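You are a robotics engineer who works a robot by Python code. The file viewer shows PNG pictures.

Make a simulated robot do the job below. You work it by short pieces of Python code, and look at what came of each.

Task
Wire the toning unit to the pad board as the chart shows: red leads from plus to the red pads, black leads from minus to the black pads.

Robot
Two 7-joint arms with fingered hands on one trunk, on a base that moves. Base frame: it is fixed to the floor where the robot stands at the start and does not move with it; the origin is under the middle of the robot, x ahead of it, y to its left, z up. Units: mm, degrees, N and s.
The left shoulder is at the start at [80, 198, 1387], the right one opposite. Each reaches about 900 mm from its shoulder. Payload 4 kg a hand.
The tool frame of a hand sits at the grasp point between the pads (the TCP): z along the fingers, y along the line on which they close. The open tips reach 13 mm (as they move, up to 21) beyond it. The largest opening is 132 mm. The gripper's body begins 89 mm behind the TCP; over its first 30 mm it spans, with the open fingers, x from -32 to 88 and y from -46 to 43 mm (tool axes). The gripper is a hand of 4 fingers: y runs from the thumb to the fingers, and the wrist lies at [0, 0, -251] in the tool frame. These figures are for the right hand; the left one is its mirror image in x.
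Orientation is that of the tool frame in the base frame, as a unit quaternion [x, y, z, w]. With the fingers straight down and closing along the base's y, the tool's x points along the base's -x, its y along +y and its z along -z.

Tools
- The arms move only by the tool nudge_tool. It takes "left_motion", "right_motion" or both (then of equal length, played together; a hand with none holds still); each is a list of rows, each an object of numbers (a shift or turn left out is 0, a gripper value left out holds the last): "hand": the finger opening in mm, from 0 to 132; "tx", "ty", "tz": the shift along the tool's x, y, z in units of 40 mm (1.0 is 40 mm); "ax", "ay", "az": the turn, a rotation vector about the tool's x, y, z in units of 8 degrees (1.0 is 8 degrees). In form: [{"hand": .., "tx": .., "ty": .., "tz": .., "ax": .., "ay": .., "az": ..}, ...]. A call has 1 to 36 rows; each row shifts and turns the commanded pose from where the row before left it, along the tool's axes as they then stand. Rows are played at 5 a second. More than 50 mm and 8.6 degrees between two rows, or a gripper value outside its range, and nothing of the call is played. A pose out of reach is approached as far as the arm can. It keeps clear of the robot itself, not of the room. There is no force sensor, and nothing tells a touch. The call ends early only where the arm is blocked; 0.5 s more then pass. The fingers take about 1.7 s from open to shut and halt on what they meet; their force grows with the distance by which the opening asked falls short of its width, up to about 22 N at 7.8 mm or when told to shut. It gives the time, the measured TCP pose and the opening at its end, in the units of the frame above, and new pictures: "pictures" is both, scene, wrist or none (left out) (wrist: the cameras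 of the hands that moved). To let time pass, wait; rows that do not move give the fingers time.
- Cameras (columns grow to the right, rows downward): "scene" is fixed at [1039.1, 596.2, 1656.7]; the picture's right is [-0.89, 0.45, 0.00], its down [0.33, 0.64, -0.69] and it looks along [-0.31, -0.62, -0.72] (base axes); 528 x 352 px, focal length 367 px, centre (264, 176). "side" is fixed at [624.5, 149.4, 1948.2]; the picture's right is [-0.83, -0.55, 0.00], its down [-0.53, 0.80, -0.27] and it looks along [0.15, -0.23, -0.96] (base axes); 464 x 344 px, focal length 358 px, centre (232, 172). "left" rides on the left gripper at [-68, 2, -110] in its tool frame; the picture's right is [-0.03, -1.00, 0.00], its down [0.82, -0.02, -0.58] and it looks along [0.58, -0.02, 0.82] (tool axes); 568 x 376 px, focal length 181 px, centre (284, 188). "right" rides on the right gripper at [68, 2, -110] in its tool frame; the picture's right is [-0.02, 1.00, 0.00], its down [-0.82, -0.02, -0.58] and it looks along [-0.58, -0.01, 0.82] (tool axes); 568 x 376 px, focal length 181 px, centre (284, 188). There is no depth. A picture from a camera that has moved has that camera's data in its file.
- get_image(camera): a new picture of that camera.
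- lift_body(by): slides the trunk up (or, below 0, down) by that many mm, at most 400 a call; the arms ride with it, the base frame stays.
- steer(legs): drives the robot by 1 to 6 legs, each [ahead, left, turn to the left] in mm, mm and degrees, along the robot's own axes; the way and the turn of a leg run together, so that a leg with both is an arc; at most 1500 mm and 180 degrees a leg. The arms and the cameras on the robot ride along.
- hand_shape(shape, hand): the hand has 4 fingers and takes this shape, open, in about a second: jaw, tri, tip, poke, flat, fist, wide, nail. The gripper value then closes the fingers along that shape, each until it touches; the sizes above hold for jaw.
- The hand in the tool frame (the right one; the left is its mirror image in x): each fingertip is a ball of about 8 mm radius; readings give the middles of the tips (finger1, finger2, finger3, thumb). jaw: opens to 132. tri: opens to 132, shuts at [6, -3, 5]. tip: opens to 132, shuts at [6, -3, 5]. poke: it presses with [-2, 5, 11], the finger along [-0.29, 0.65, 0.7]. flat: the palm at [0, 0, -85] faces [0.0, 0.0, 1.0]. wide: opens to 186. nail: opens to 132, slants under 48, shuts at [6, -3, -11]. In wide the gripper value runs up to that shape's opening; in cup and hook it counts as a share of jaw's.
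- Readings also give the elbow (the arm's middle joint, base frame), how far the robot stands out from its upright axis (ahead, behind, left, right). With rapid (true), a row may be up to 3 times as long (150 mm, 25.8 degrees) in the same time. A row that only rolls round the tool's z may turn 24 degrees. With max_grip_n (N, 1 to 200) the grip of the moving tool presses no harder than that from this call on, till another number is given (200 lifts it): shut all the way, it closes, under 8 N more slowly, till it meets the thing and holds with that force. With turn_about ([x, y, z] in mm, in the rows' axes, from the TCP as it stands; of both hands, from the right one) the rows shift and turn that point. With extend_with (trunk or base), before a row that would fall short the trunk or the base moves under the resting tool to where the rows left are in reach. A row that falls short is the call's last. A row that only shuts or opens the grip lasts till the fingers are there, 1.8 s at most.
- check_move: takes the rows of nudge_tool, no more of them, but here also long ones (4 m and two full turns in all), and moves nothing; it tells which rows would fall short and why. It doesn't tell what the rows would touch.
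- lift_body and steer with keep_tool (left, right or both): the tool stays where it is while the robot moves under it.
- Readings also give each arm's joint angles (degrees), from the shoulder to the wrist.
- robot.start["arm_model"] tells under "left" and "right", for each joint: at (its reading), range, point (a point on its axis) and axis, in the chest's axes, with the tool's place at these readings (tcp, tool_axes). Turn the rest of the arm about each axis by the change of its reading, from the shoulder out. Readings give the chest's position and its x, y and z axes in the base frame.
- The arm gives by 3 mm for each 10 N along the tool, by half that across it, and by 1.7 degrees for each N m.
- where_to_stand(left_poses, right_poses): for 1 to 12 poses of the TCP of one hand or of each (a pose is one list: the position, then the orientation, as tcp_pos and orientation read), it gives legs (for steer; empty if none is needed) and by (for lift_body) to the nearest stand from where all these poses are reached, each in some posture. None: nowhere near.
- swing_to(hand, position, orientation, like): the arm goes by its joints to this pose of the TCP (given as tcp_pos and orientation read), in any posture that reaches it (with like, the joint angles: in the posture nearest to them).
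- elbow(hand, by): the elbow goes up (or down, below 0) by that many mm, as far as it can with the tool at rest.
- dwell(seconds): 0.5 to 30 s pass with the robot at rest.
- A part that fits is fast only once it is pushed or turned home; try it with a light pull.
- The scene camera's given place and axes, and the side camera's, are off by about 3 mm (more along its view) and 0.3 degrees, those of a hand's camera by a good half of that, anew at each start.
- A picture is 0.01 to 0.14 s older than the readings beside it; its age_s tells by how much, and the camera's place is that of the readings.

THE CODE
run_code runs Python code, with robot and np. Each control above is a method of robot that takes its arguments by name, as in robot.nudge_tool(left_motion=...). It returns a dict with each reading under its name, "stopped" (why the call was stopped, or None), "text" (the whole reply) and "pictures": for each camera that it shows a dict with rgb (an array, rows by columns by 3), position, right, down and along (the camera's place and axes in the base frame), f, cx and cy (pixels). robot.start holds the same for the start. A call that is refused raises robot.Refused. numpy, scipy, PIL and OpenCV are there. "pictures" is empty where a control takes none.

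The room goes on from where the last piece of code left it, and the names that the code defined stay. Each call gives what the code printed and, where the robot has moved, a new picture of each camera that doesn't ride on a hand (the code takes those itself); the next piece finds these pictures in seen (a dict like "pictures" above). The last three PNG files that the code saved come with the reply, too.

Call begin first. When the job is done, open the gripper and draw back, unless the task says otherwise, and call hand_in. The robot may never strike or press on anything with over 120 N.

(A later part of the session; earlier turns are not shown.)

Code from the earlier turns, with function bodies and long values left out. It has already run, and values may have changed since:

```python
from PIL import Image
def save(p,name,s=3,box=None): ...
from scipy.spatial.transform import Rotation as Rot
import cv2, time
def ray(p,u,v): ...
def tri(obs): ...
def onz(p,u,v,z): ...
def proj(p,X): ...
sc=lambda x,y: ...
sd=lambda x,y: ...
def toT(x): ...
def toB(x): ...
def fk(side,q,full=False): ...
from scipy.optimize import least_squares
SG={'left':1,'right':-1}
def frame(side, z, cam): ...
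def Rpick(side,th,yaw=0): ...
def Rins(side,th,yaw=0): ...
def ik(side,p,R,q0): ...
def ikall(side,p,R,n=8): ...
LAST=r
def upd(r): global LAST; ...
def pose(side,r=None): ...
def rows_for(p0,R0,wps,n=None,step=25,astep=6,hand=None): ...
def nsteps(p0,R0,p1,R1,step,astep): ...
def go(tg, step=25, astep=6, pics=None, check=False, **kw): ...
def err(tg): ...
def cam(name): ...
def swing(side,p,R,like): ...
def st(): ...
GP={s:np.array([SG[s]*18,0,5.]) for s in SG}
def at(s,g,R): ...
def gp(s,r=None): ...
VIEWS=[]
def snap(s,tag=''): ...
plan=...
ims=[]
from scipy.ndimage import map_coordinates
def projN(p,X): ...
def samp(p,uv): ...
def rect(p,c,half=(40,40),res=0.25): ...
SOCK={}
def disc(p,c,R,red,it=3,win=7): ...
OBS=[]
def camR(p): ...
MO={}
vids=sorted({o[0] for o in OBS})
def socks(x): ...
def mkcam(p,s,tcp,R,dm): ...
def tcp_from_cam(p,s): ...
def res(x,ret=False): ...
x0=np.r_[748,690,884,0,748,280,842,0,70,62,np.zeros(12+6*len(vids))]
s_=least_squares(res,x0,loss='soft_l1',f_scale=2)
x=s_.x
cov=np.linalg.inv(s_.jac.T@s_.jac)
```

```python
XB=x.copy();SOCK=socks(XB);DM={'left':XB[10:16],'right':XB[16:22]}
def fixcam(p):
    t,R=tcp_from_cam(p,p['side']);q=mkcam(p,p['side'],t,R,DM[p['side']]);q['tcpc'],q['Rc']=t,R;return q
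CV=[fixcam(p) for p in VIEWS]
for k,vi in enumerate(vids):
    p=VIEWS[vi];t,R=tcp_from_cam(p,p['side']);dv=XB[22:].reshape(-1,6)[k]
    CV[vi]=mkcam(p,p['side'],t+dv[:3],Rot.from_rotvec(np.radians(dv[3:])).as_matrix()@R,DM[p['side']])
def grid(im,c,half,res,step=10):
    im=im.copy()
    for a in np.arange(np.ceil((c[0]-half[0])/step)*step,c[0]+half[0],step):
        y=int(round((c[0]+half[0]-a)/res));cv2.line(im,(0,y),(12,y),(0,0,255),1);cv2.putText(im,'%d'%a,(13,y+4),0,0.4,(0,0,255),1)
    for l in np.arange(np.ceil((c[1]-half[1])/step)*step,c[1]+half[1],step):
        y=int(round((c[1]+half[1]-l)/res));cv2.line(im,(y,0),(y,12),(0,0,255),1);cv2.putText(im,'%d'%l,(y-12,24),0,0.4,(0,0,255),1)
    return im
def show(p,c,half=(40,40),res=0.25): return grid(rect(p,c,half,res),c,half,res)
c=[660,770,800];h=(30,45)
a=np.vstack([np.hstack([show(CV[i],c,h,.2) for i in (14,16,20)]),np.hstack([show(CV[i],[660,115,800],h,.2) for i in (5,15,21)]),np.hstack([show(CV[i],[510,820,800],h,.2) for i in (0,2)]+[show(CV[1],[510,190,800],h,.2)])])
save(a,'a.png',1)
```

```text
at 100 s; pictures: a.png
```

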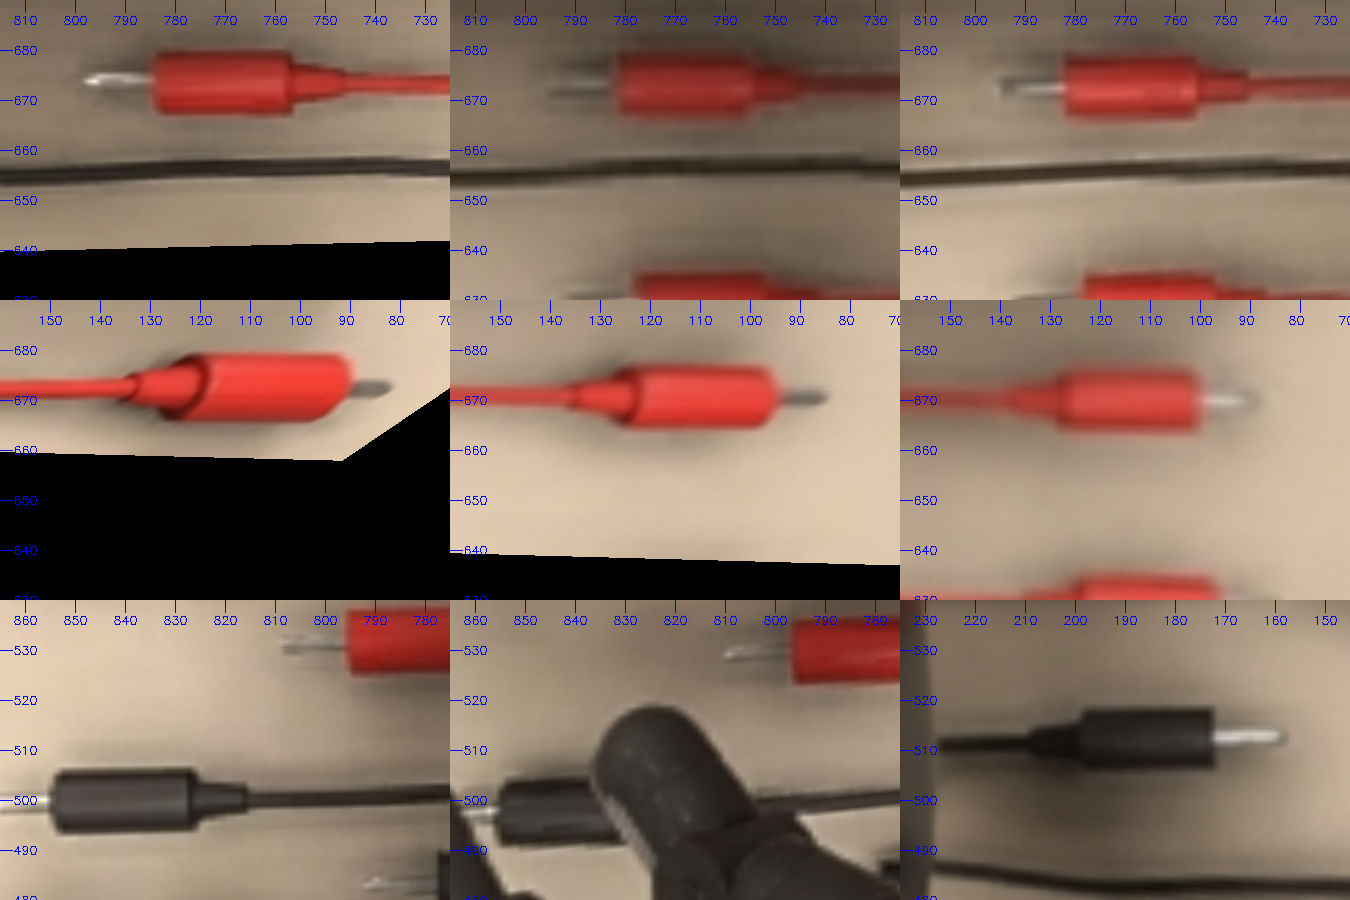

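```python
ZT=800.;ZP=805.7
CMD={s:pose(s) for s in SG}
def integ(p,R,rows):
    for r in rows:
        p=p+R@np.array([r.get('tx',0),r.get('ty',0),r.get('tz',0)])*40
        R=R@Rot.from_rotvec(np.radians(8*np.array([r.get('ax',0),r.get('ay',0),r.get('az',0)]))).as_matrix()
    return p,R
def blend(s,k):
    p,R=CMD[s];pm,Rm=pose(s)
    CMD[s]=(p+k*(pm-p),Rot.from_rotvec(k*Rot.from_matrix(Rm@R.T).as_rotvec()).as_matrix()@R)
def mv(tg,step=25,astep=6,k=0.0,hand=None,chk=True,pad=0,**kw):
    # TCP targets from the tracked commanded pose
    n=max(nsteps(*CMD[s],np.array(tg[s][0],float),tg[s][1],step,astep) for s in tg)
    rows={s:rows_for(*CMD[s],[(np.array(tg[s][0],float),tg[s][1])],[n],hand=hand)+[{'tx':0}]*pad for s in tg}
    for i in range(0,n+pad,36):
        a={s+'_motion':v[i:i+36] for s,v in rows.items()}
        if chk and n>2:
            c=robot.check_move(**a)['text']
            if 'every row' not in c: raise RuntimeError(c)
        r=upd(robot.nudge_tool(**a,**kw))
        for s in tg: CMD[s]=integ(*CMD[s],a[s+'_motion'])
        if r['stopped']:
            for s in tg: CMD[s]=pose(s)
            raise RuntimeError(r['text'])
    if k:
        for s in tg: blend(s,k)
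    return r
def dev(s): return np.r_[pose(s)[0]-CMD[s][0],np.degrees(Rot.from_matrix(pose(s)[1]@CMD[s][1].T).as_rotvec())]
def gcmd(s): return CMD[s][0]+CMD[s][1]@GP[s]
def rel(s,d,**kw): return mv({s:(CMD[s][0]+np.array(d,float),CMD[s][1])},**kw)
def grip(s,w,**kw): return upd(robot.nudge_tool(**{s+'_motion':[{'hand':w}]},**kw))
def look(s):
    p=cam(s);p['side']=s;return fixcam(p)
upd(robot.nudge_tool(right_motion=[{'hand':50}],left_motion=[{'hand':50}]))
mv({'left':at('left',[490,790,940],Rpick('left',45)),'right':at('right',[490,130,930],Rpick('right',45))},k=.4)
print(dev('left'),dev('right'))
mv({'left':at('left',[484,765,840],Rpick('left',45)),'right':at('right',[484,105,840],Rpick('right',45))},k=.4)
print(dev('left'),dev('right'))
pL,pR=look('left'),look('right')
print(pL['tcpc']-CMD['left'][0],pR['tcpc']-CMD['right'][0])
save(np.hstack([show(pL,[484,765,ZP],(45,60),.2),show(pR,[484,105,ZP],(45,60),.2)]),'a.png',1)
```

```text
[ 0.25  0.55  1.88  0.08 -0.    0.14] [-0.25  0.58 -0.88 -0.14  0.11 -0.07]
[ 0.29 -0.98  0.38  0.1   0.06  0.16] [-0.09  0.92 -0.46 -0.01  0.03 -0.14]
[-0.97  0.19  0.31] [-1.71  1.51 -1.76]
at 105 s; pictures: scene, side, a.png
```

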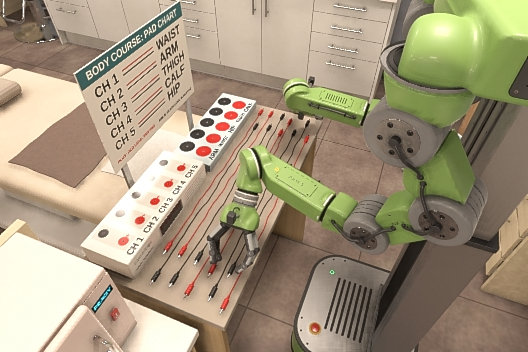

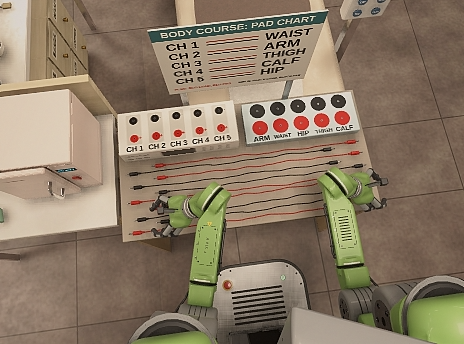

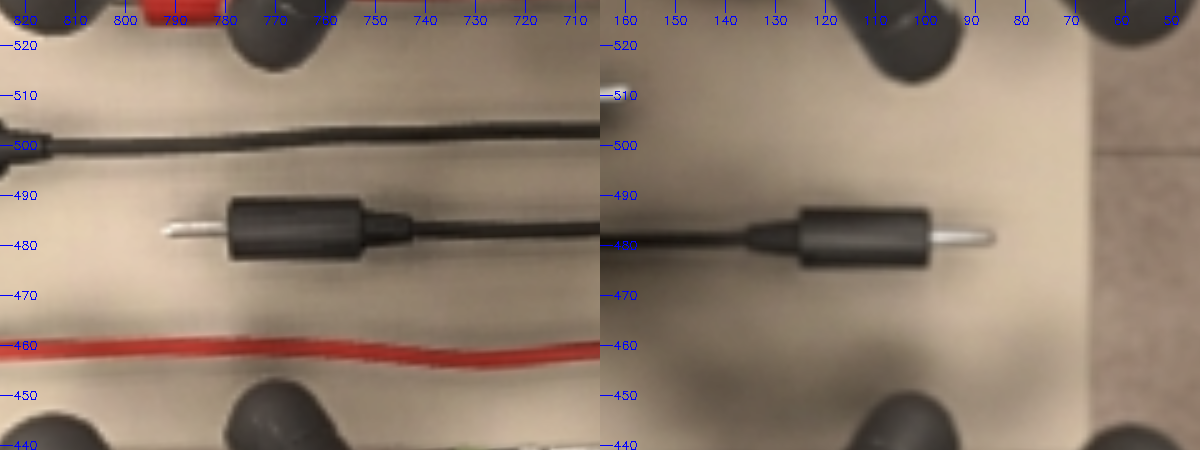

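```python
def findplug(p,c,pdir):
    # c: rough body centre (a,l); pdir: rough pin direction (2d). returns front face centre, unit direction, width, length
    res=.2;h=(30,30);c3=np.array([c[0],c[1],ZP]);im=rect(p,c3,h,res).astype(float)
    g=im[...,1];bg=np.percentile(g,70);fg=np.percentile(g,3)
    m=(g<(bg+fg)/2-0.05*(bg-fg)).astype(np.uint8)
    m=cv2.morphologyEx(m,cv2.MORPH_CLOSE,np.ones((7,7),np.uint8))
    mo=cv2.morphologyEx(m,cv2.MORPH_OPEN,cv2.getStructuringElement(cv2.MORPH_ELLIPSE,(47,47)))
    n,lab,stt,cen=cv2.connectedComponentsWithStats(mo)
    i=1+np.argmin(np.linalg.norm(cen[1:]-150,axis=1))
    yy,xx=np.nonzero(lab==i);P=np.stack([c3[0]+h[0]-yy*res,c3[1]+h[1]-xx*res],1)
    c0=P.mean(0);w,v=np.linalg.eigh(np.cov(P.T));d=v[:,1]*np.sign(v[:,1]@pdir)
    def edge(o,u,r0,r1):
        rr=np.arange(r0,r1,.1);X=o+rr[:,None]*u;v=samp(p,projN(p,np.c_[X,np.full(len(X),ZP)]))[:,1]
        dv=np.convolve(np.gradient(v),np.ones(5)/5,'same');dv[:3]=0;dv[-3:]=0;j=np.argmax(dv);w=np.clip(dv-dv[j]*.5,0,None)*(np.abs(rr-rr[j])<1.5)
        return (w@rr)/w.sum()
    for it in range(2):
        nn=np.array([-d[1],d[0]]);ss=np.linspace(-10,10,11)
        e1=np.array([edge(c0+d*t,nn,4,8.5) for t in ss]);e2=np.array([edge(c0+d*t,-nn,4,8.5) for t in ss])
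        k=np.polyfit(ss,(e1-e2)/2,1);c0=c0+nn*k[1];d=d+nn*k[0];d/=np.linalg.norm(d)
        f=np.mean([edge(c0+nn*t,d,10,17) for t in(-4.2,4.2)]);b=np.mean([edge(c0+nn*t,-d,10,17) for t in(-5,5)])
        c0=c0+d*(f-b)/2
    return c0+d*13,d,float(np.mean(e1+e2)),float(f+b)
fL=findplug(pL,[484,766],np.array([0,1]));fR=findplug(pR,[481,112],np.array([0,-1]));print(fL,fR)
TH=70;GD=20.5
def pickpose(s,f,h,th=None,gd=None):
    yaw=np.degrees(np.arctan2(-f[1][0]*SG[s],f[1][1]*SG[s]))
    return at(s,[*(f[0]-f[1]*(gd or GD)),ZT+8+h],Rpick(s,th or TH,yaw))
grip('right',26)
mv({'left':at('left',[484,810,900],Rpick('left',45)),'right':pickpose('right',fR,14)},k=.3)
print(dev('right'),LAST['right_fingertips']);st()
p=look('right');print(p['tcpc']-CMD['right'][0]);save(p,'r.png',4,(164,100,404,300))
save(show(p,[484,115,ZP],(45,60),.2),'a.png',1)
```

```text
(array([483.46, 779.14]), array([0.01, 1.  ]), 12.554650708114593, 26.791678143433792) (array([482.65, 107.69]), array([ 0.13, -0.99]), 11.79526200673934, 30.236303923316985)
[-0.94  0.83  0.05 -0.12 -0.1   0.02] [[17.8, 21.0, 5.6], [-18.2, 21.0, 4.9], [-17.6, -19.9, 5.3], [17.5, -21.9, 5.2]]
left [483.98 819.23 916.1 ] z [-0.01, 0.71, -0.71] w 49.9 q [-5.7, -42.0, 68.7, 78.9, 2.3, -133.2, -138.0] elb [ 182.58  671.27 1043.3 ]
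right [478.74 127.75 840.7 ] z [0.13, -0.93, -0.34] w 25.2 q [-18.2, -38.3, 56.7, 59.5, -28.9, -117.5, -125.4] elb [ 171.4   271.56 1026.3 ]
chest [ 107.7   474.01 1306.3 ] t 107.7
[-0.08 -0.05  1.03]
at 108 s; pictures: scene, side, r.png, a.png
```

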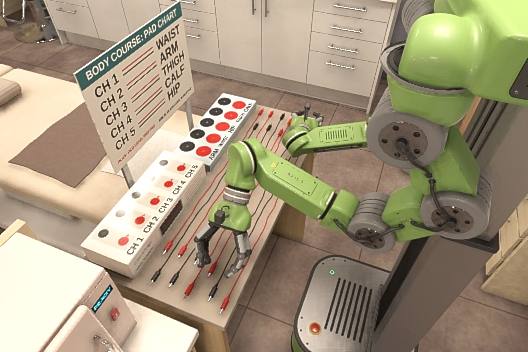

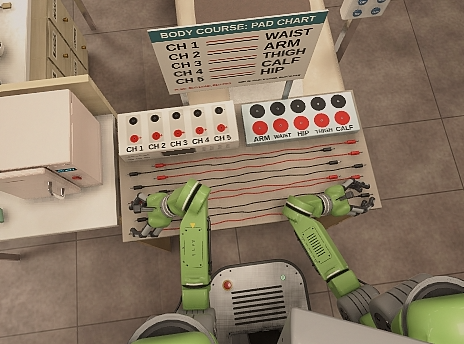

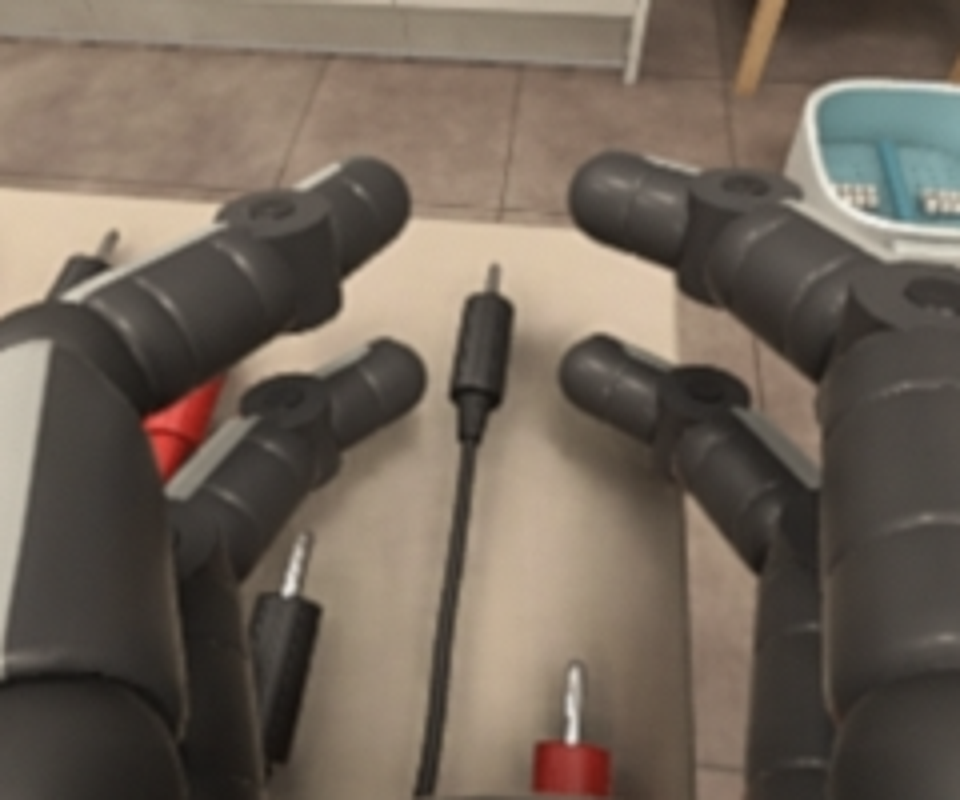

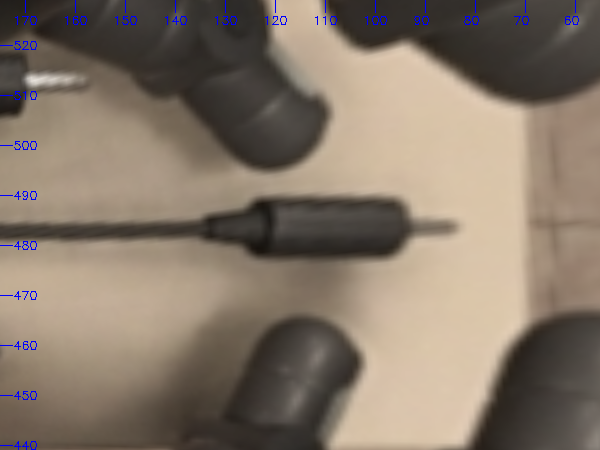

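```python
from scipy.optimize import minimize
from scipy.ndimage import gaussian_filter
def look(s):
    p=cam(s);p['side']=s;t,R=tcp_from_cam(p,s)
    q=mkcam(p,s,CMD[s][0],CMD[s][1],DM[s]);q['tcpc'],q['Rc']=t,R;q['tcp'],q['R']=CMD[s];return q
RB=6.0;LB=26.;LP=14.;LR=10.
def circ(c,d,r,n=24):
    u=np.cross(d,[.3,.5,.8]);u/=np.linalg.norm(u);v=np.cross(d,u);t=np.linspace(0,2*np.pi,n,endpoint=False)
    return c+r*(np.cos(t)[:,None]*u+np.sin(t)[:,None]*v)
def hull(p,c1,r1,c2,r2,d):
    P=projN(p,np.vstack([circ(c1,d,r1),circ(c2,d,r2)])).astype(np.float32)
    return cv2.convexHull(P)[:,0,:].astype(float)
def parts(p,F,d):
    return [hull(p,F,RB,F-d*LB,RB,d),hull(p,F-d*LB,3.6,F-d*(LB+LR),2.5,d),hull(p,F,1.8,F+d*LP,1.4,d)]
def resample(H,n):
    H2=np.vstack([H,H[:1]]);s=np.r_[0,np.cumsum(np.linalg.norm(np.diff(H2,axis=0),axis=1))];t=(np.arange(n)+.5)/n*s[-1]
    P=np.stack([np.interp(t,s,H2[:,0]),np.interp(t,s,H2[:,1])],1);i=np.clip(np.searchsorted(s,t)-1,0,len(H)-1)
    T=H2[i+1]-H2[i];N=np.stack([T[:,1],-T[:,0]],1);N/=np.linalg.norm(N,axis=1)[:,None]+1e-9
    N*=np.sign(((P-H.mean(0))*N).sum(1))[:,None];return P,N
def inside(H,P): return np.array([cv2.pointPolygonTest(H.astype(np.float32),(float(a),float(b)),True)>-0.3 for a,b in P])
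def score(p,g,F,d):
    B,Rl,Pn=parts(p,F,d);P,N=resample(B,60);k=~inside(Rl,P);P2,N2=resample(Rl,20);k2=~inside(B,P2)
    P=np.vstack([P[k],P2[k2]]);N=np.vstack([N[k],N2[k2]])
    f=lambda Q:map_coordinates(g,[Q[:,1]-.5,Q[:,0]-.5],order=1,mode='nearest')
    return np.mean(f(P+N*.9)-f(P-N*.9))
def draw(p,Fd,s=6,half=50,ctr=None,pts=(),flip=False):
    c=projN(p,Fd[0][0]-Fd[0][1]*8) if ctr is None else ctr;x0,y0=int(c[0]-half),int(c[1]-half)
    im=np.array(Image.fromarray(p['rgb']).crop((x0,y0,x0+2*half,y0+2*half)).resize((2*half*s,2*half*s),Image.BICUBIC))
    for F,d in Fd:
        for H in parts(p,F,d): cv2.polylines(im,[np.round((H-[x0,y0])*s*16).astype(np.int32)-8],True,(0,255,0),1,cv2.LINE_AA,4)
    for X in pts:
        u=(projN(p,X)-[x0,y0])*s;cv2.drawMarker(im,(int(u[0]),int(u[1])),(0,255,255),0,9,1)
    return im[::-1,::-1].copy() if flip else im
def fitplug(p,F0,yaw0,rng_=4,yr=6):
    # plug lying on the table; yaw: heading of the pin in degrees (90 = +l)
    g=np.sqrt(p['rgb'][...,1].astype(float))
    mk=lambda x:(np.array([x[0],x[1],ZP]),np.array([np.cos(np.radians(x[2])),np.sin(np.radians(x[2])),0]))
    f=lambda x:-score(p,g,*mk(x))
    c=[(F0[0]+a,F0[1]+b,yaw0+y) for a in np.arange(-rng_,rng_+.1,1.) for b in np.arange(-rng_,rng_+.1,2.) for y in np.arange(-yr,yr+.1,3)]
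    x=np.array(min(c,key=f));s=minimize(f,x,method='Nelder-Mead',options=dict(initial_simplex=np.vstack([x,x+np.diag([.6,1.2,2])]),xatol=.03,fatol=1e-3))
    return (*mk(s.x),s.x[2],-s.fun)
p=look('right');f=fitplug(p,[483,99],-90);print(f)
f2=fitplug(pR,[481.5,99],-90);print(f2);f3=fitplug(pL,[483,779],90);print(f3)
save(np.hstack([draw(p,[f[:2]],4),draw(pR,[f2[:2]],4),draw(pL,[f3[:2]],4)]),'a.png',1)
```

```text
(array([483.47,  98.48, 805.7 ]), array([ 0., -1.,  0.]), np.float64(-89.93438792258071), np.float64(3.9961196101907666))
(array([481.46,  99.84, 805.7 ]), array([ 0., -1.,  0.]), np.float64(-89.99301401894479), np.float64(3.6880413053604157))
(array([483.44, 778.61, 805.7 ]), array([0.01, 1.  , 0.  ]), np.float64(89.7112326443073), np.float64(4.698290447130548))
at 108 s; pictures: a.png
```

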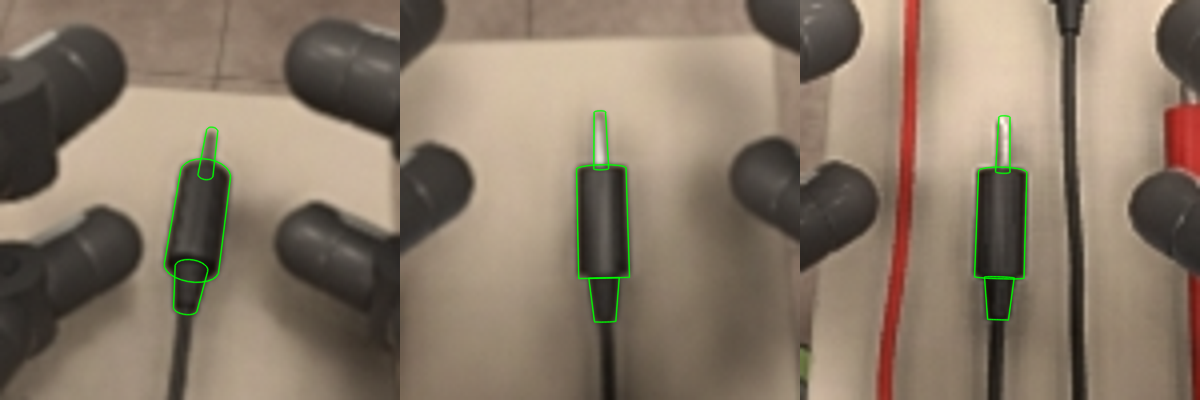

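```python
def pickpose(s,f,h,th=None,gd=None):
    F,d=f[0],f[1];g=F-d*(gd or GD)
    return at(s,[g[0],g[1],ZT+8+h],Rpick(s,th or TH,f[2]-90*SG[s]))
def tips(s,r=None):
    p,R=CMD[s];return np.array([p+R@np.array(t) for t in (r or LAST)[s+'_fingertips']])
mv({'right':pickpose('right',f,6)},step=6,astep=3);print(dev('right'))
p=look('right');print(p['tcpc']-CMD['right'][0]);f=fitplug(p,f[0],f[2],2,3);print(f)
i1=draw(p,[f[:2]],5,60,pts=tips('right'))
mv({'right':pickpose('right',f,0.7)},step=3);print(dev('right'))
p=look('right');print(p['tcpc']-CMD['right'][0]);f=fitplug(p,f[0],f[2],2,3);print(f,gcmd('right'))
save(np.hstack([i1,draw(p,[f[:2]],5,60,pts=tips('right'))]),'a.png',1)
```

```text
[ 0.84  1.97 -0.42 -0.24  0.06  0.1 ]
[ 0.52  2.05 -0.27]
(array([482.69,  97.48, 805.7 ]), array([-0., -1.,  0.]), np.float64(-90.08171227122821), np.float64(3.7833234565722833))
[ 0.63  2.19 -0.92 -0.19  0.03 -0.17]
[ 0.42  2.06 -0.04]
(array([482.6,  97.2, 805.7]), array([-0., -1.,  0.]), np.float64(-90.05914661529636), np.float64(3.7862596389454075)) [482.72 117.98 808.7 ]
at 109 s; pictures: scene, side, a.png
```

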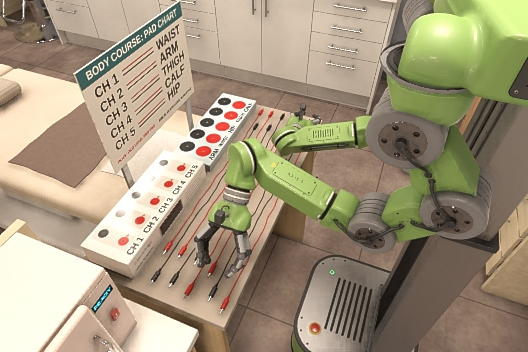

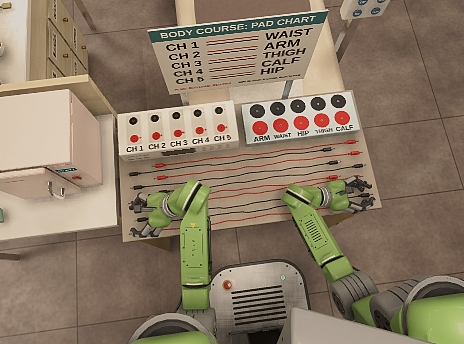

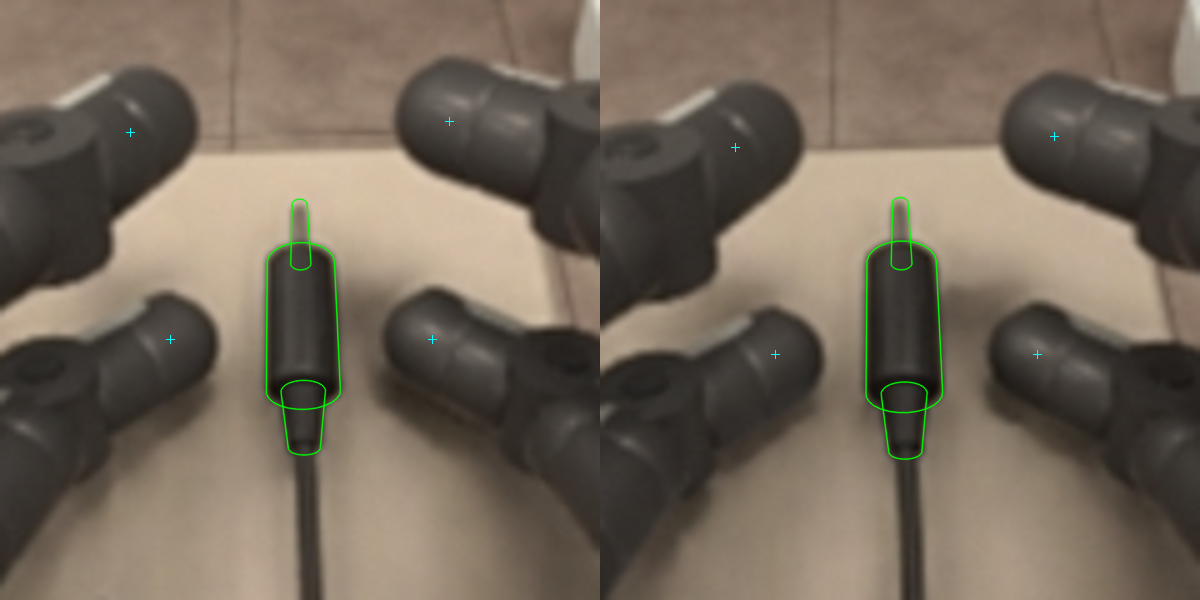

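```python
ims=[]
for w,n in [(16,5),(8,7),(4,200)]:
    r=grip('right',w,max_grip_n=n);print(w,r['right_width'],r['right_fingertips'],dev('right'))
    p=look('right');ims.append(draw(p,[f[:2]],4,50,pts=tips('right')))
save(np.hstack(ims),'a.png',1)
```

```text
16 14.5 [[18.1, 12.8, 4.3], [-18.2, 15.3, 3.4], [-18.1, -14.1, 5.1], [18.4, -14.4, 4.8]] [ 0.49  2.18 -0.82 -0.19 -0.   -0.02]
8 9.1 [[18.4, 6.2, 1.3], [-17.6, 11.2, 5.3], [-18.2, -10.9, 5.1], [17.7, -7.0, 2.4]] [ 0.56  2.12 -0.82 -0.19 -0.   -0.02]
4 6.7 [[17.5, 4.6, 3.2], [-17.6, 11.2, 5.3], [-18.2, -10.9, 5.1], [17.7, -7.0, 2.4]] [ 0.58  1.83 -0.92 -0.19 -0.   -0.02]
at 112 s; pictures: scene, side, a.png
```

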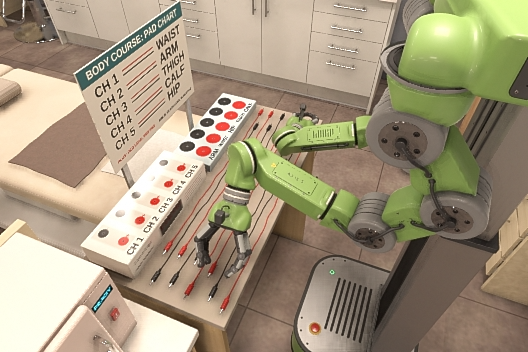

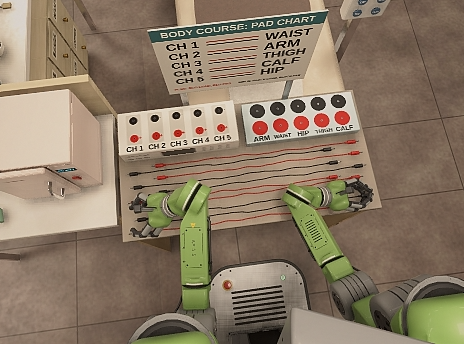

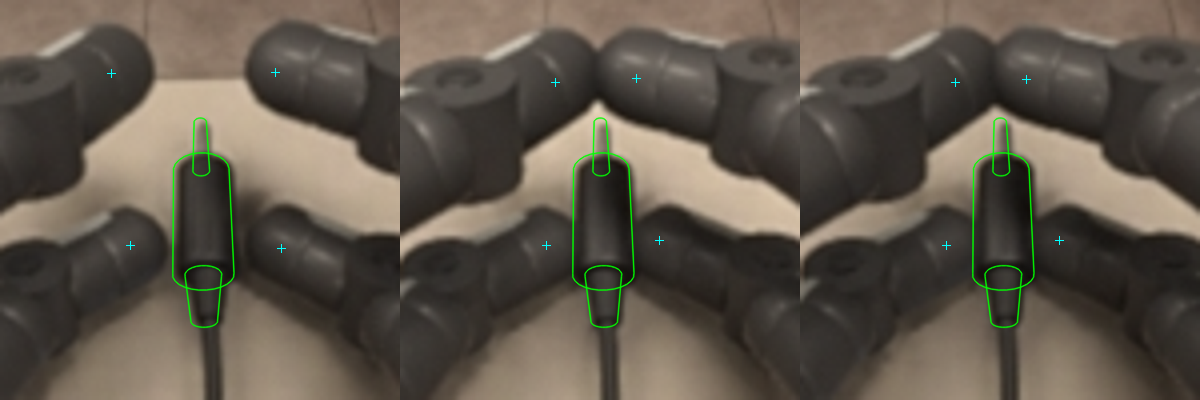

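```python
def totool(s,F,d): p,R=CMD[s];return R.T@(F-p),R.T@d
def fromtool(s,h): p,R=CMD[s];return p+R@h[0],R@h[1]
HELD={'right':totool('right',f[0],f[1])};print(HELD)
p0=look('right')
rel('right',[0,3,10],step=5);p1=look('right');i1=draw(p1,[fromtool('right',HELD['right'])],5,50)
rel('right',[0,10,35],step=10);p2=look('right');i2=draw(p2,[fromtool('right',HELD['right'])],5,50)
print(LAST['right_width'],LAST['right_fingertips'])
save(np.hstack([i1,i2]),'a.png',1);save(p2,'r.png',2)
```

```text
{'right': (array([-13.71,   0.09,  25.55]), array([ 0.34, -0.  ,  0.94]))}
6.8 [[17.5, 4.6, 3.2], [-17.6, 11.2, 5.3], [-17.6, -10.8, 4.9], [17.7, -7.0, 2.4]]
at 115 s; pictures: scene, side, a.png, r.png
```

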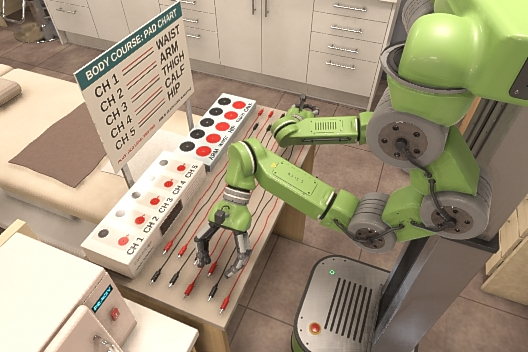

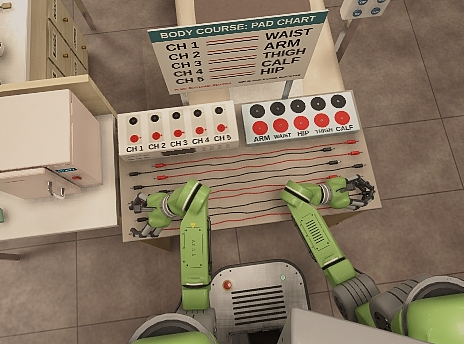

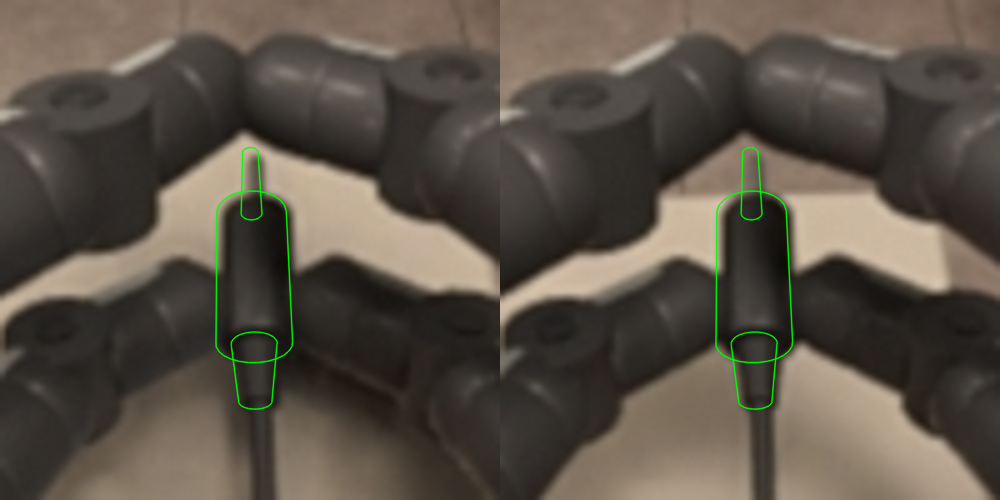

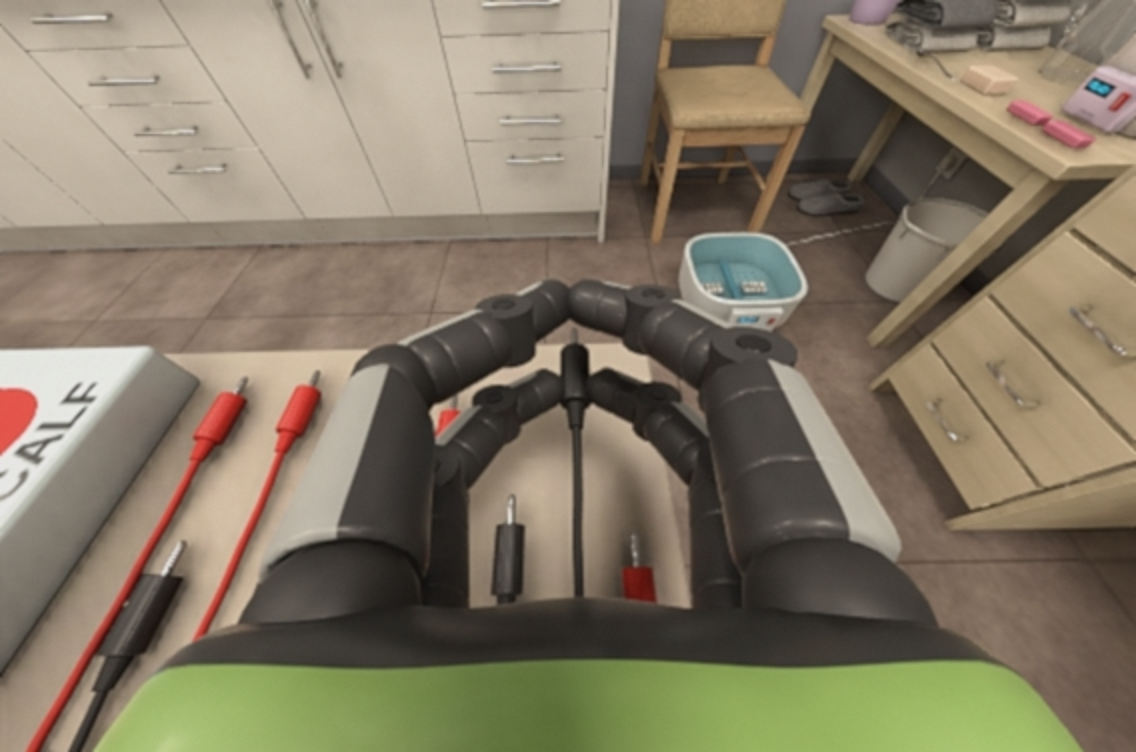

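```python
mv({'right':at('right',[483,185,880],Rpick('right',20))},step=12,astep=5,k=.3)
p2=look('right');i2=draw(p2,[fromtool('right',HELD['right'])],5,50)
grip('left',22)
mv({'left':pickpose('left',f3,25)},k=.3)
mv({'left':pickpose('left',f3,14)},k=.3,step=6)
p=look('left');fl=fitplug(p,f3[0],f3[2],3,3);print(fl,dev('left'),p['tcpc']-CMD['left'][0])
save(np.hstack([i2,draw(p,[fl[:2]],5,50,pts=tips('left'))]),'a.png',1);save(p,'l.png',2);st()
```

```text
(array([486.57, 793.83, 805.7 ]), array([-0.03,  1.  ,  0.  ]), np.float64(91.63578148717673), np.float64(5.129107893144615)) [-0.4   0.67 -0.37 -0.1  -0.   -0.03] [-1.14 -0.41  0.52]
left [482.77 760.53 840.1 ] z [0.01, 0.94, -0.34] w 23.8 q [-26.7, -25.5, 52.6, 51.7, -8.1, -142.2, -103.7] elb [ 219.55  654.51 1021.5 ]
right [482.42 169.48 891.8 ] z [0.0, -0.34, -0.94] w 6.8 q [3.9, -48.8, 80.6, 75.5, 28.1, -132.4, -141.0] elb [ 179.48  277.65 1072.6 ]
chest [ 107.45  473.57 1304.7 ] t 120.9
at 121 s; pictures: scene, side, a.png, l.png
```

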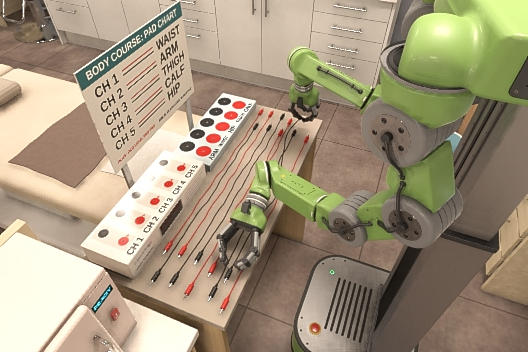

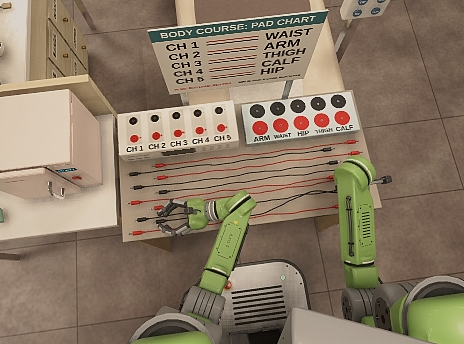

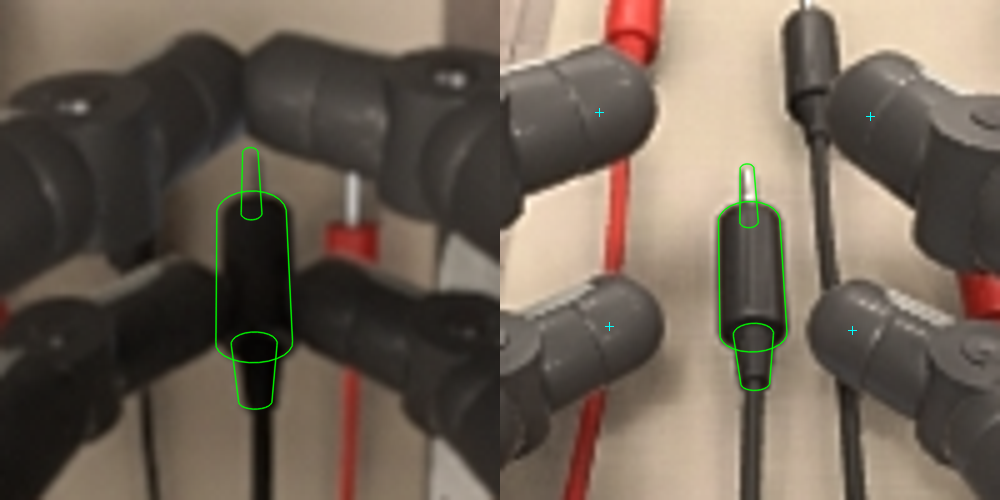

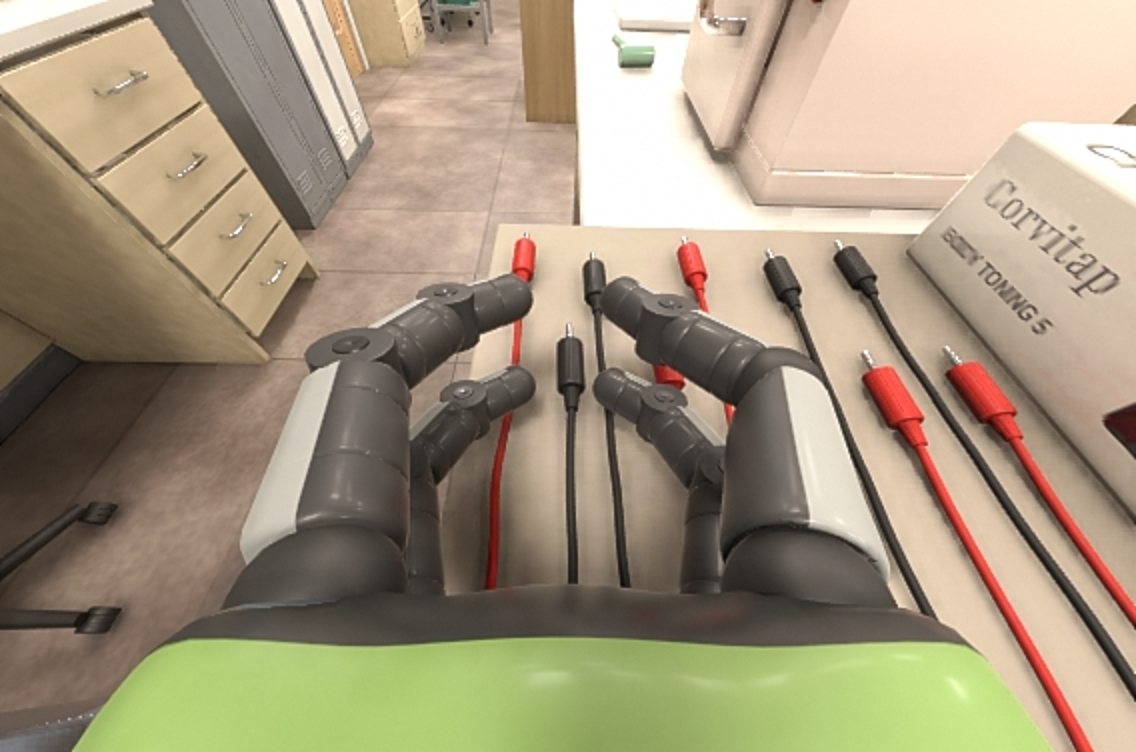

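```python
grip('left',18)
mv({'left':pickpose('left',fl,10)},step=4);print(dev('left'))
mv({'left':pickpose('left',fl,4.5)},step=3);print(dev('left'))
p=look('left');fl=fitplug(p,fl[0],fl[2],2,3);print(fl)
i1=draw(p,[fl[:2]],5,50,pts=tips('left'))
rel('left',[-8,0,0],step=2.5);print(dev('left'))
p=look('left');fl2=fitplug(p,fl[0]-[4,0,0],fl[2],4,6);print(fl2,gcmd('left'))
save(np.hstack([i1,draw(p,[fl2[:2]],5,50,pts=tips('left'))]),'a.png',1)
```

```text
[-0.68  0.16 -0.42 -0.01  0.25 -0.24]
[ 0.15  0.5  -0.22 -0.04  0.16 -0.3 ]
(array([486.46, 793.37, 805.7 ]), array([-0.02,  1.  ,  0.  ]), np.float64(91.27774828784817), np.float64(4.431837160868138))
[-0.27 -0.8  -0.52 -0.13  0.09 -0.39]
(array([483.06, 794.05, 805.7 ]), array([-0.02,  1.  ,  0.  ]), np.float64(91.05083396701168), np.float64(4.3480151736941615)) [479.16 773.34 812.5 ]
at 125 s; pictures: scene, side, a.png
```

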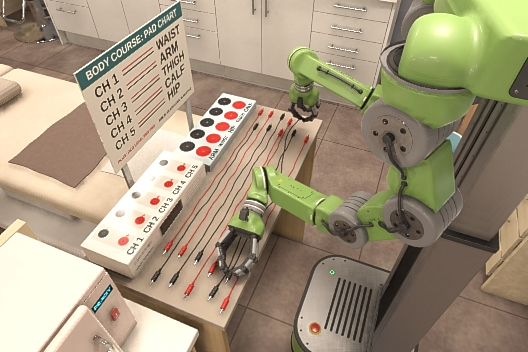

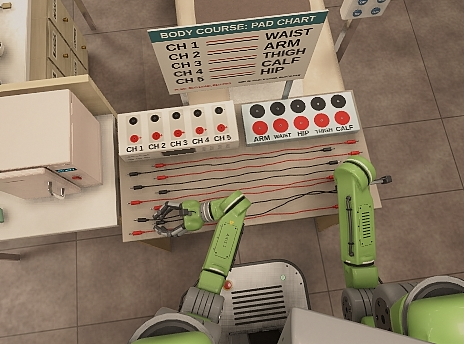

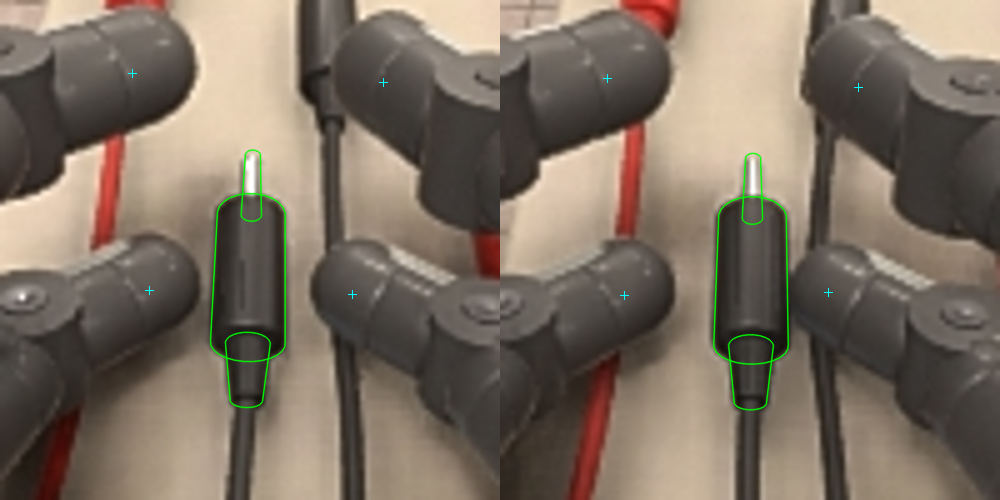

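```python
mv({'left':pickpose('left',fl2,3.5)},step=2);print(dev('left'))
upd(robot.nudge_tool(left_motion=[{'hand':w} for w in (22,26,30,34,38,42,42)]))
print(dev('left'))
p=look('left');i1=draw(p,[fl2[:2]],5,50,pts=tips('left'))
rel('left',[0,0,8],step=4);grip('left',18)
p=look('left');fl=fitplug(p,fl2[0],fl2[2],3,6);print(fl,dev('left'))
save(np.hstack([i1,draw(p,[fl[:2]],5,50,pts=tips('left'))]),'a.png',1)
```

```text
[-0.99 -0.41  0.08  0.05  0.13  0.26]
[-0.98 -0.55 -0.02 -0.13  0.09  0.19]
(array([484.63, 793.7 , 805.7 ]), array([-0.01,  1.  ,  0.  ]), np.float64(90.35328753554073), np.float64(3.583808202772384)) [-1.35 -1.28 -0.12  0.05  0.13  0.26]
at 131 s; pictures: scene, side, a.png
```

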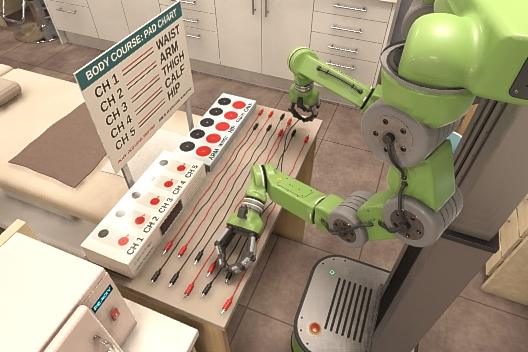

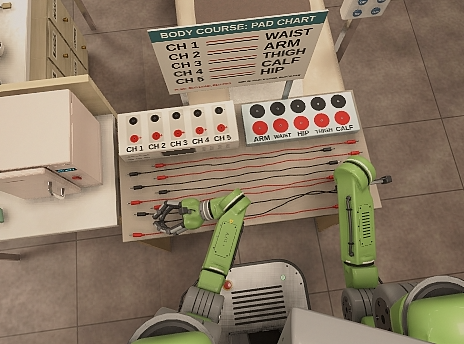

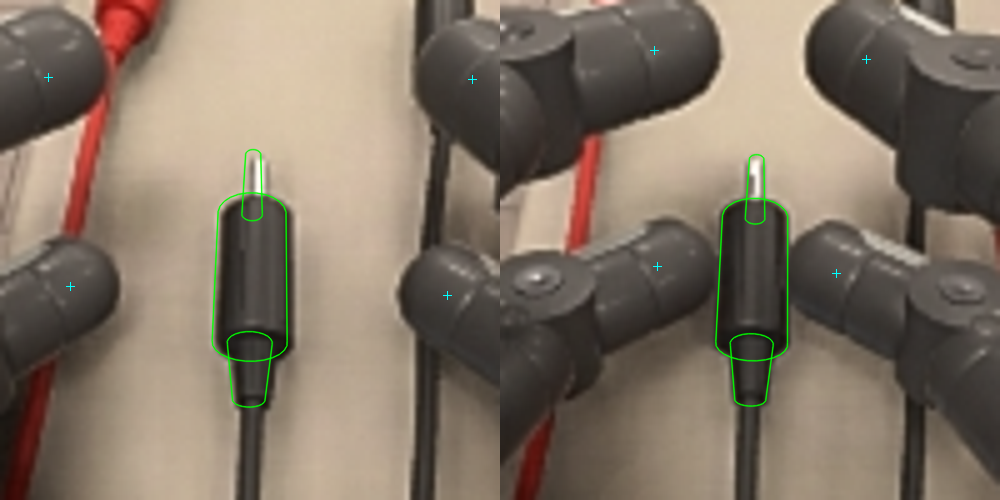

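```python
grip('left',22)
mv({'left':pickpose('left',fl,4)},step=3);print(dev('left'))
mv({'left':pickpose('left',fl,0.7)},step=2);print(dev('left'))
p=look('left');fl=fitplug(p,fl[0],fl[2],2,3);print(fl,gcmd('left'))
ims=[draw(p,[fl[:2]],4,50,pts=tips('left'))]
for w,n in [(8,7),(4,200)]:
    r=grip('left',w,max_grip_n=n);print(w,r['left_width'],r['left_fingertips'],dev('left'))
p=look('left');ims.append(draw(p,[fl[:2]],4,50,pts=tips('left')))
HELD['left']=totool('left',fl[0],fl[1]);print(HELD)
rel('left',[0,0,12],step=4);p=look('left');ims.append(draw(p,[fromtool('left',HELD['left'])],4,50))
print(LAST['left_fingertips'],dev('left'))
save(np.hstack(ims),'a.png',1)
```

```text
[-1.31 -0.41 -1.72  0.39 -0.05  0.18]
[-0.1  -0.54 -0.42  0.35 -0.14  0.12]
(array([483.76, 793.25, 805.7 ]), array([-0.01,  1.  ,  0.  ]), np.float64(90.66542203402501), np.float64(4.886688647169963)) [484.76 773.2  808.7 ]
8 9.2 [[-18.4, 6.0, 3.3], [18.0, 10.9, 3.8], [18.1, -12.5, 4.6], [-18.0, -7.8, 2.8]] [ 0.06 -0.81 -0.32  0.28 -0.14 -0.06]
4 6.5 [[-17.3, 5.7, 2.8], [17.8, 11.6, 5.2], [17.5, -11.8, 4.3], [-18.0, -5.3, 2.8]] [-0.17 -0.47 -0.22  0.35 -0.14  0.12]
{'right': (array([-13.71,   0.09,  25.55]), array([ 0.34, -0.  ,  0.94])), 'left': (array([13.96,  0.87, 24.87]), array([-0.34,  0.01,  0.94]))}
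[[-18.0, 9.9, 5.0], [18.4, 12.9, 5.9], [18.8, -11.9, 6.0], [-18.2, -10.1, 4.9]] [ 1.1   1.6  -2.22  0.28 -0.14 -0.06]
at 137 s; pictures: scene, side, a.png
```

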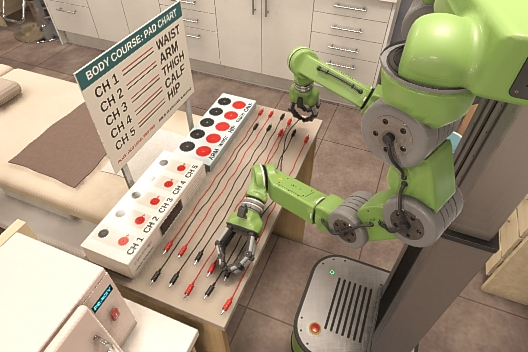

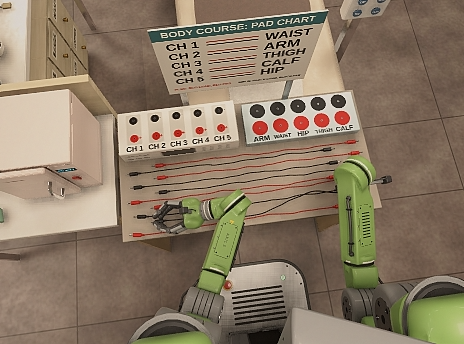

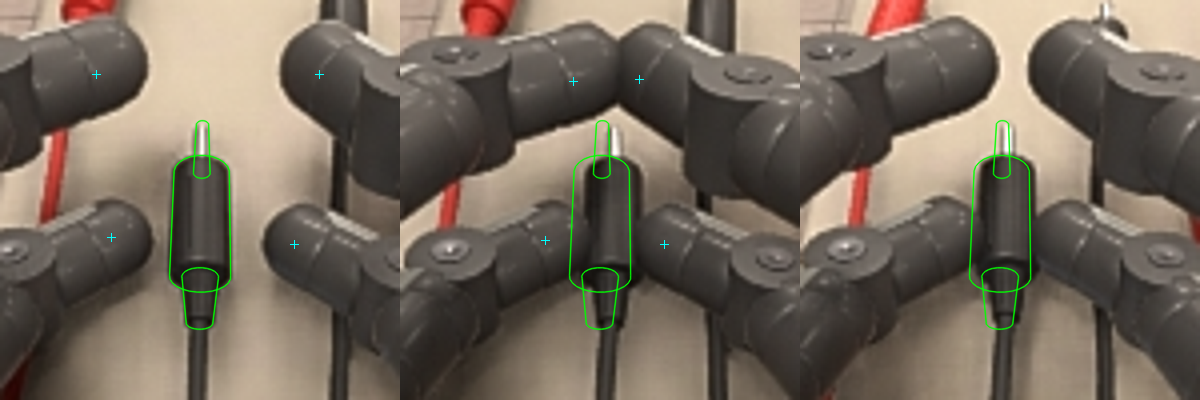

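```python
r=upd(robot.dwell(seconds=0.5));print(r['left_width'],r['left_fingertips'],r['right_width'],r['right_fingertips'])
ims=[draw(look('left'),[fromtool('left',HELD['left'])],4,50)]
r=grip('left',0);print(r['left_width'],r['left_fingertips'])
ims.append(draw(look('left'),[fromtool('left',HELD['left'])],4,50))
r=rel('left',[0,-5,30],step=8);print(r['left_width'],r['left_fingertips'])
ims.append(draw(look('left'),[fromtool('left',HELD['left'])],4,50))
save(np.hstack(ims),'a.png',1)
```

```text
4.0 [[-18.0, 9.9, 5.0], [18.4, 12.9, 5.9], [18.8, -11.9, 6.0], [-18.2, -10.1, 4.9]] 6.8 [[17.5, 4.6, 3.2], [-17.6, 11.2, 5.3], [-17.6, -10.8, 4.9], [17.7, -7.0, 2.4]]
0.1 [[-17.1, 7.7, 4.7], [17.6, 10.7, 5.5], [18.8, -11.9, 6.0], [-17.0, -5.0, 5.5]]
0.1 [[-18.3, 6.1, 4.3], [17.5, 10.8, 5.2], [18.0, -10.0, 5.3], [-17.6, -2.7, 4.2]]
at 140 s; pictures: scene, side, a.png
```

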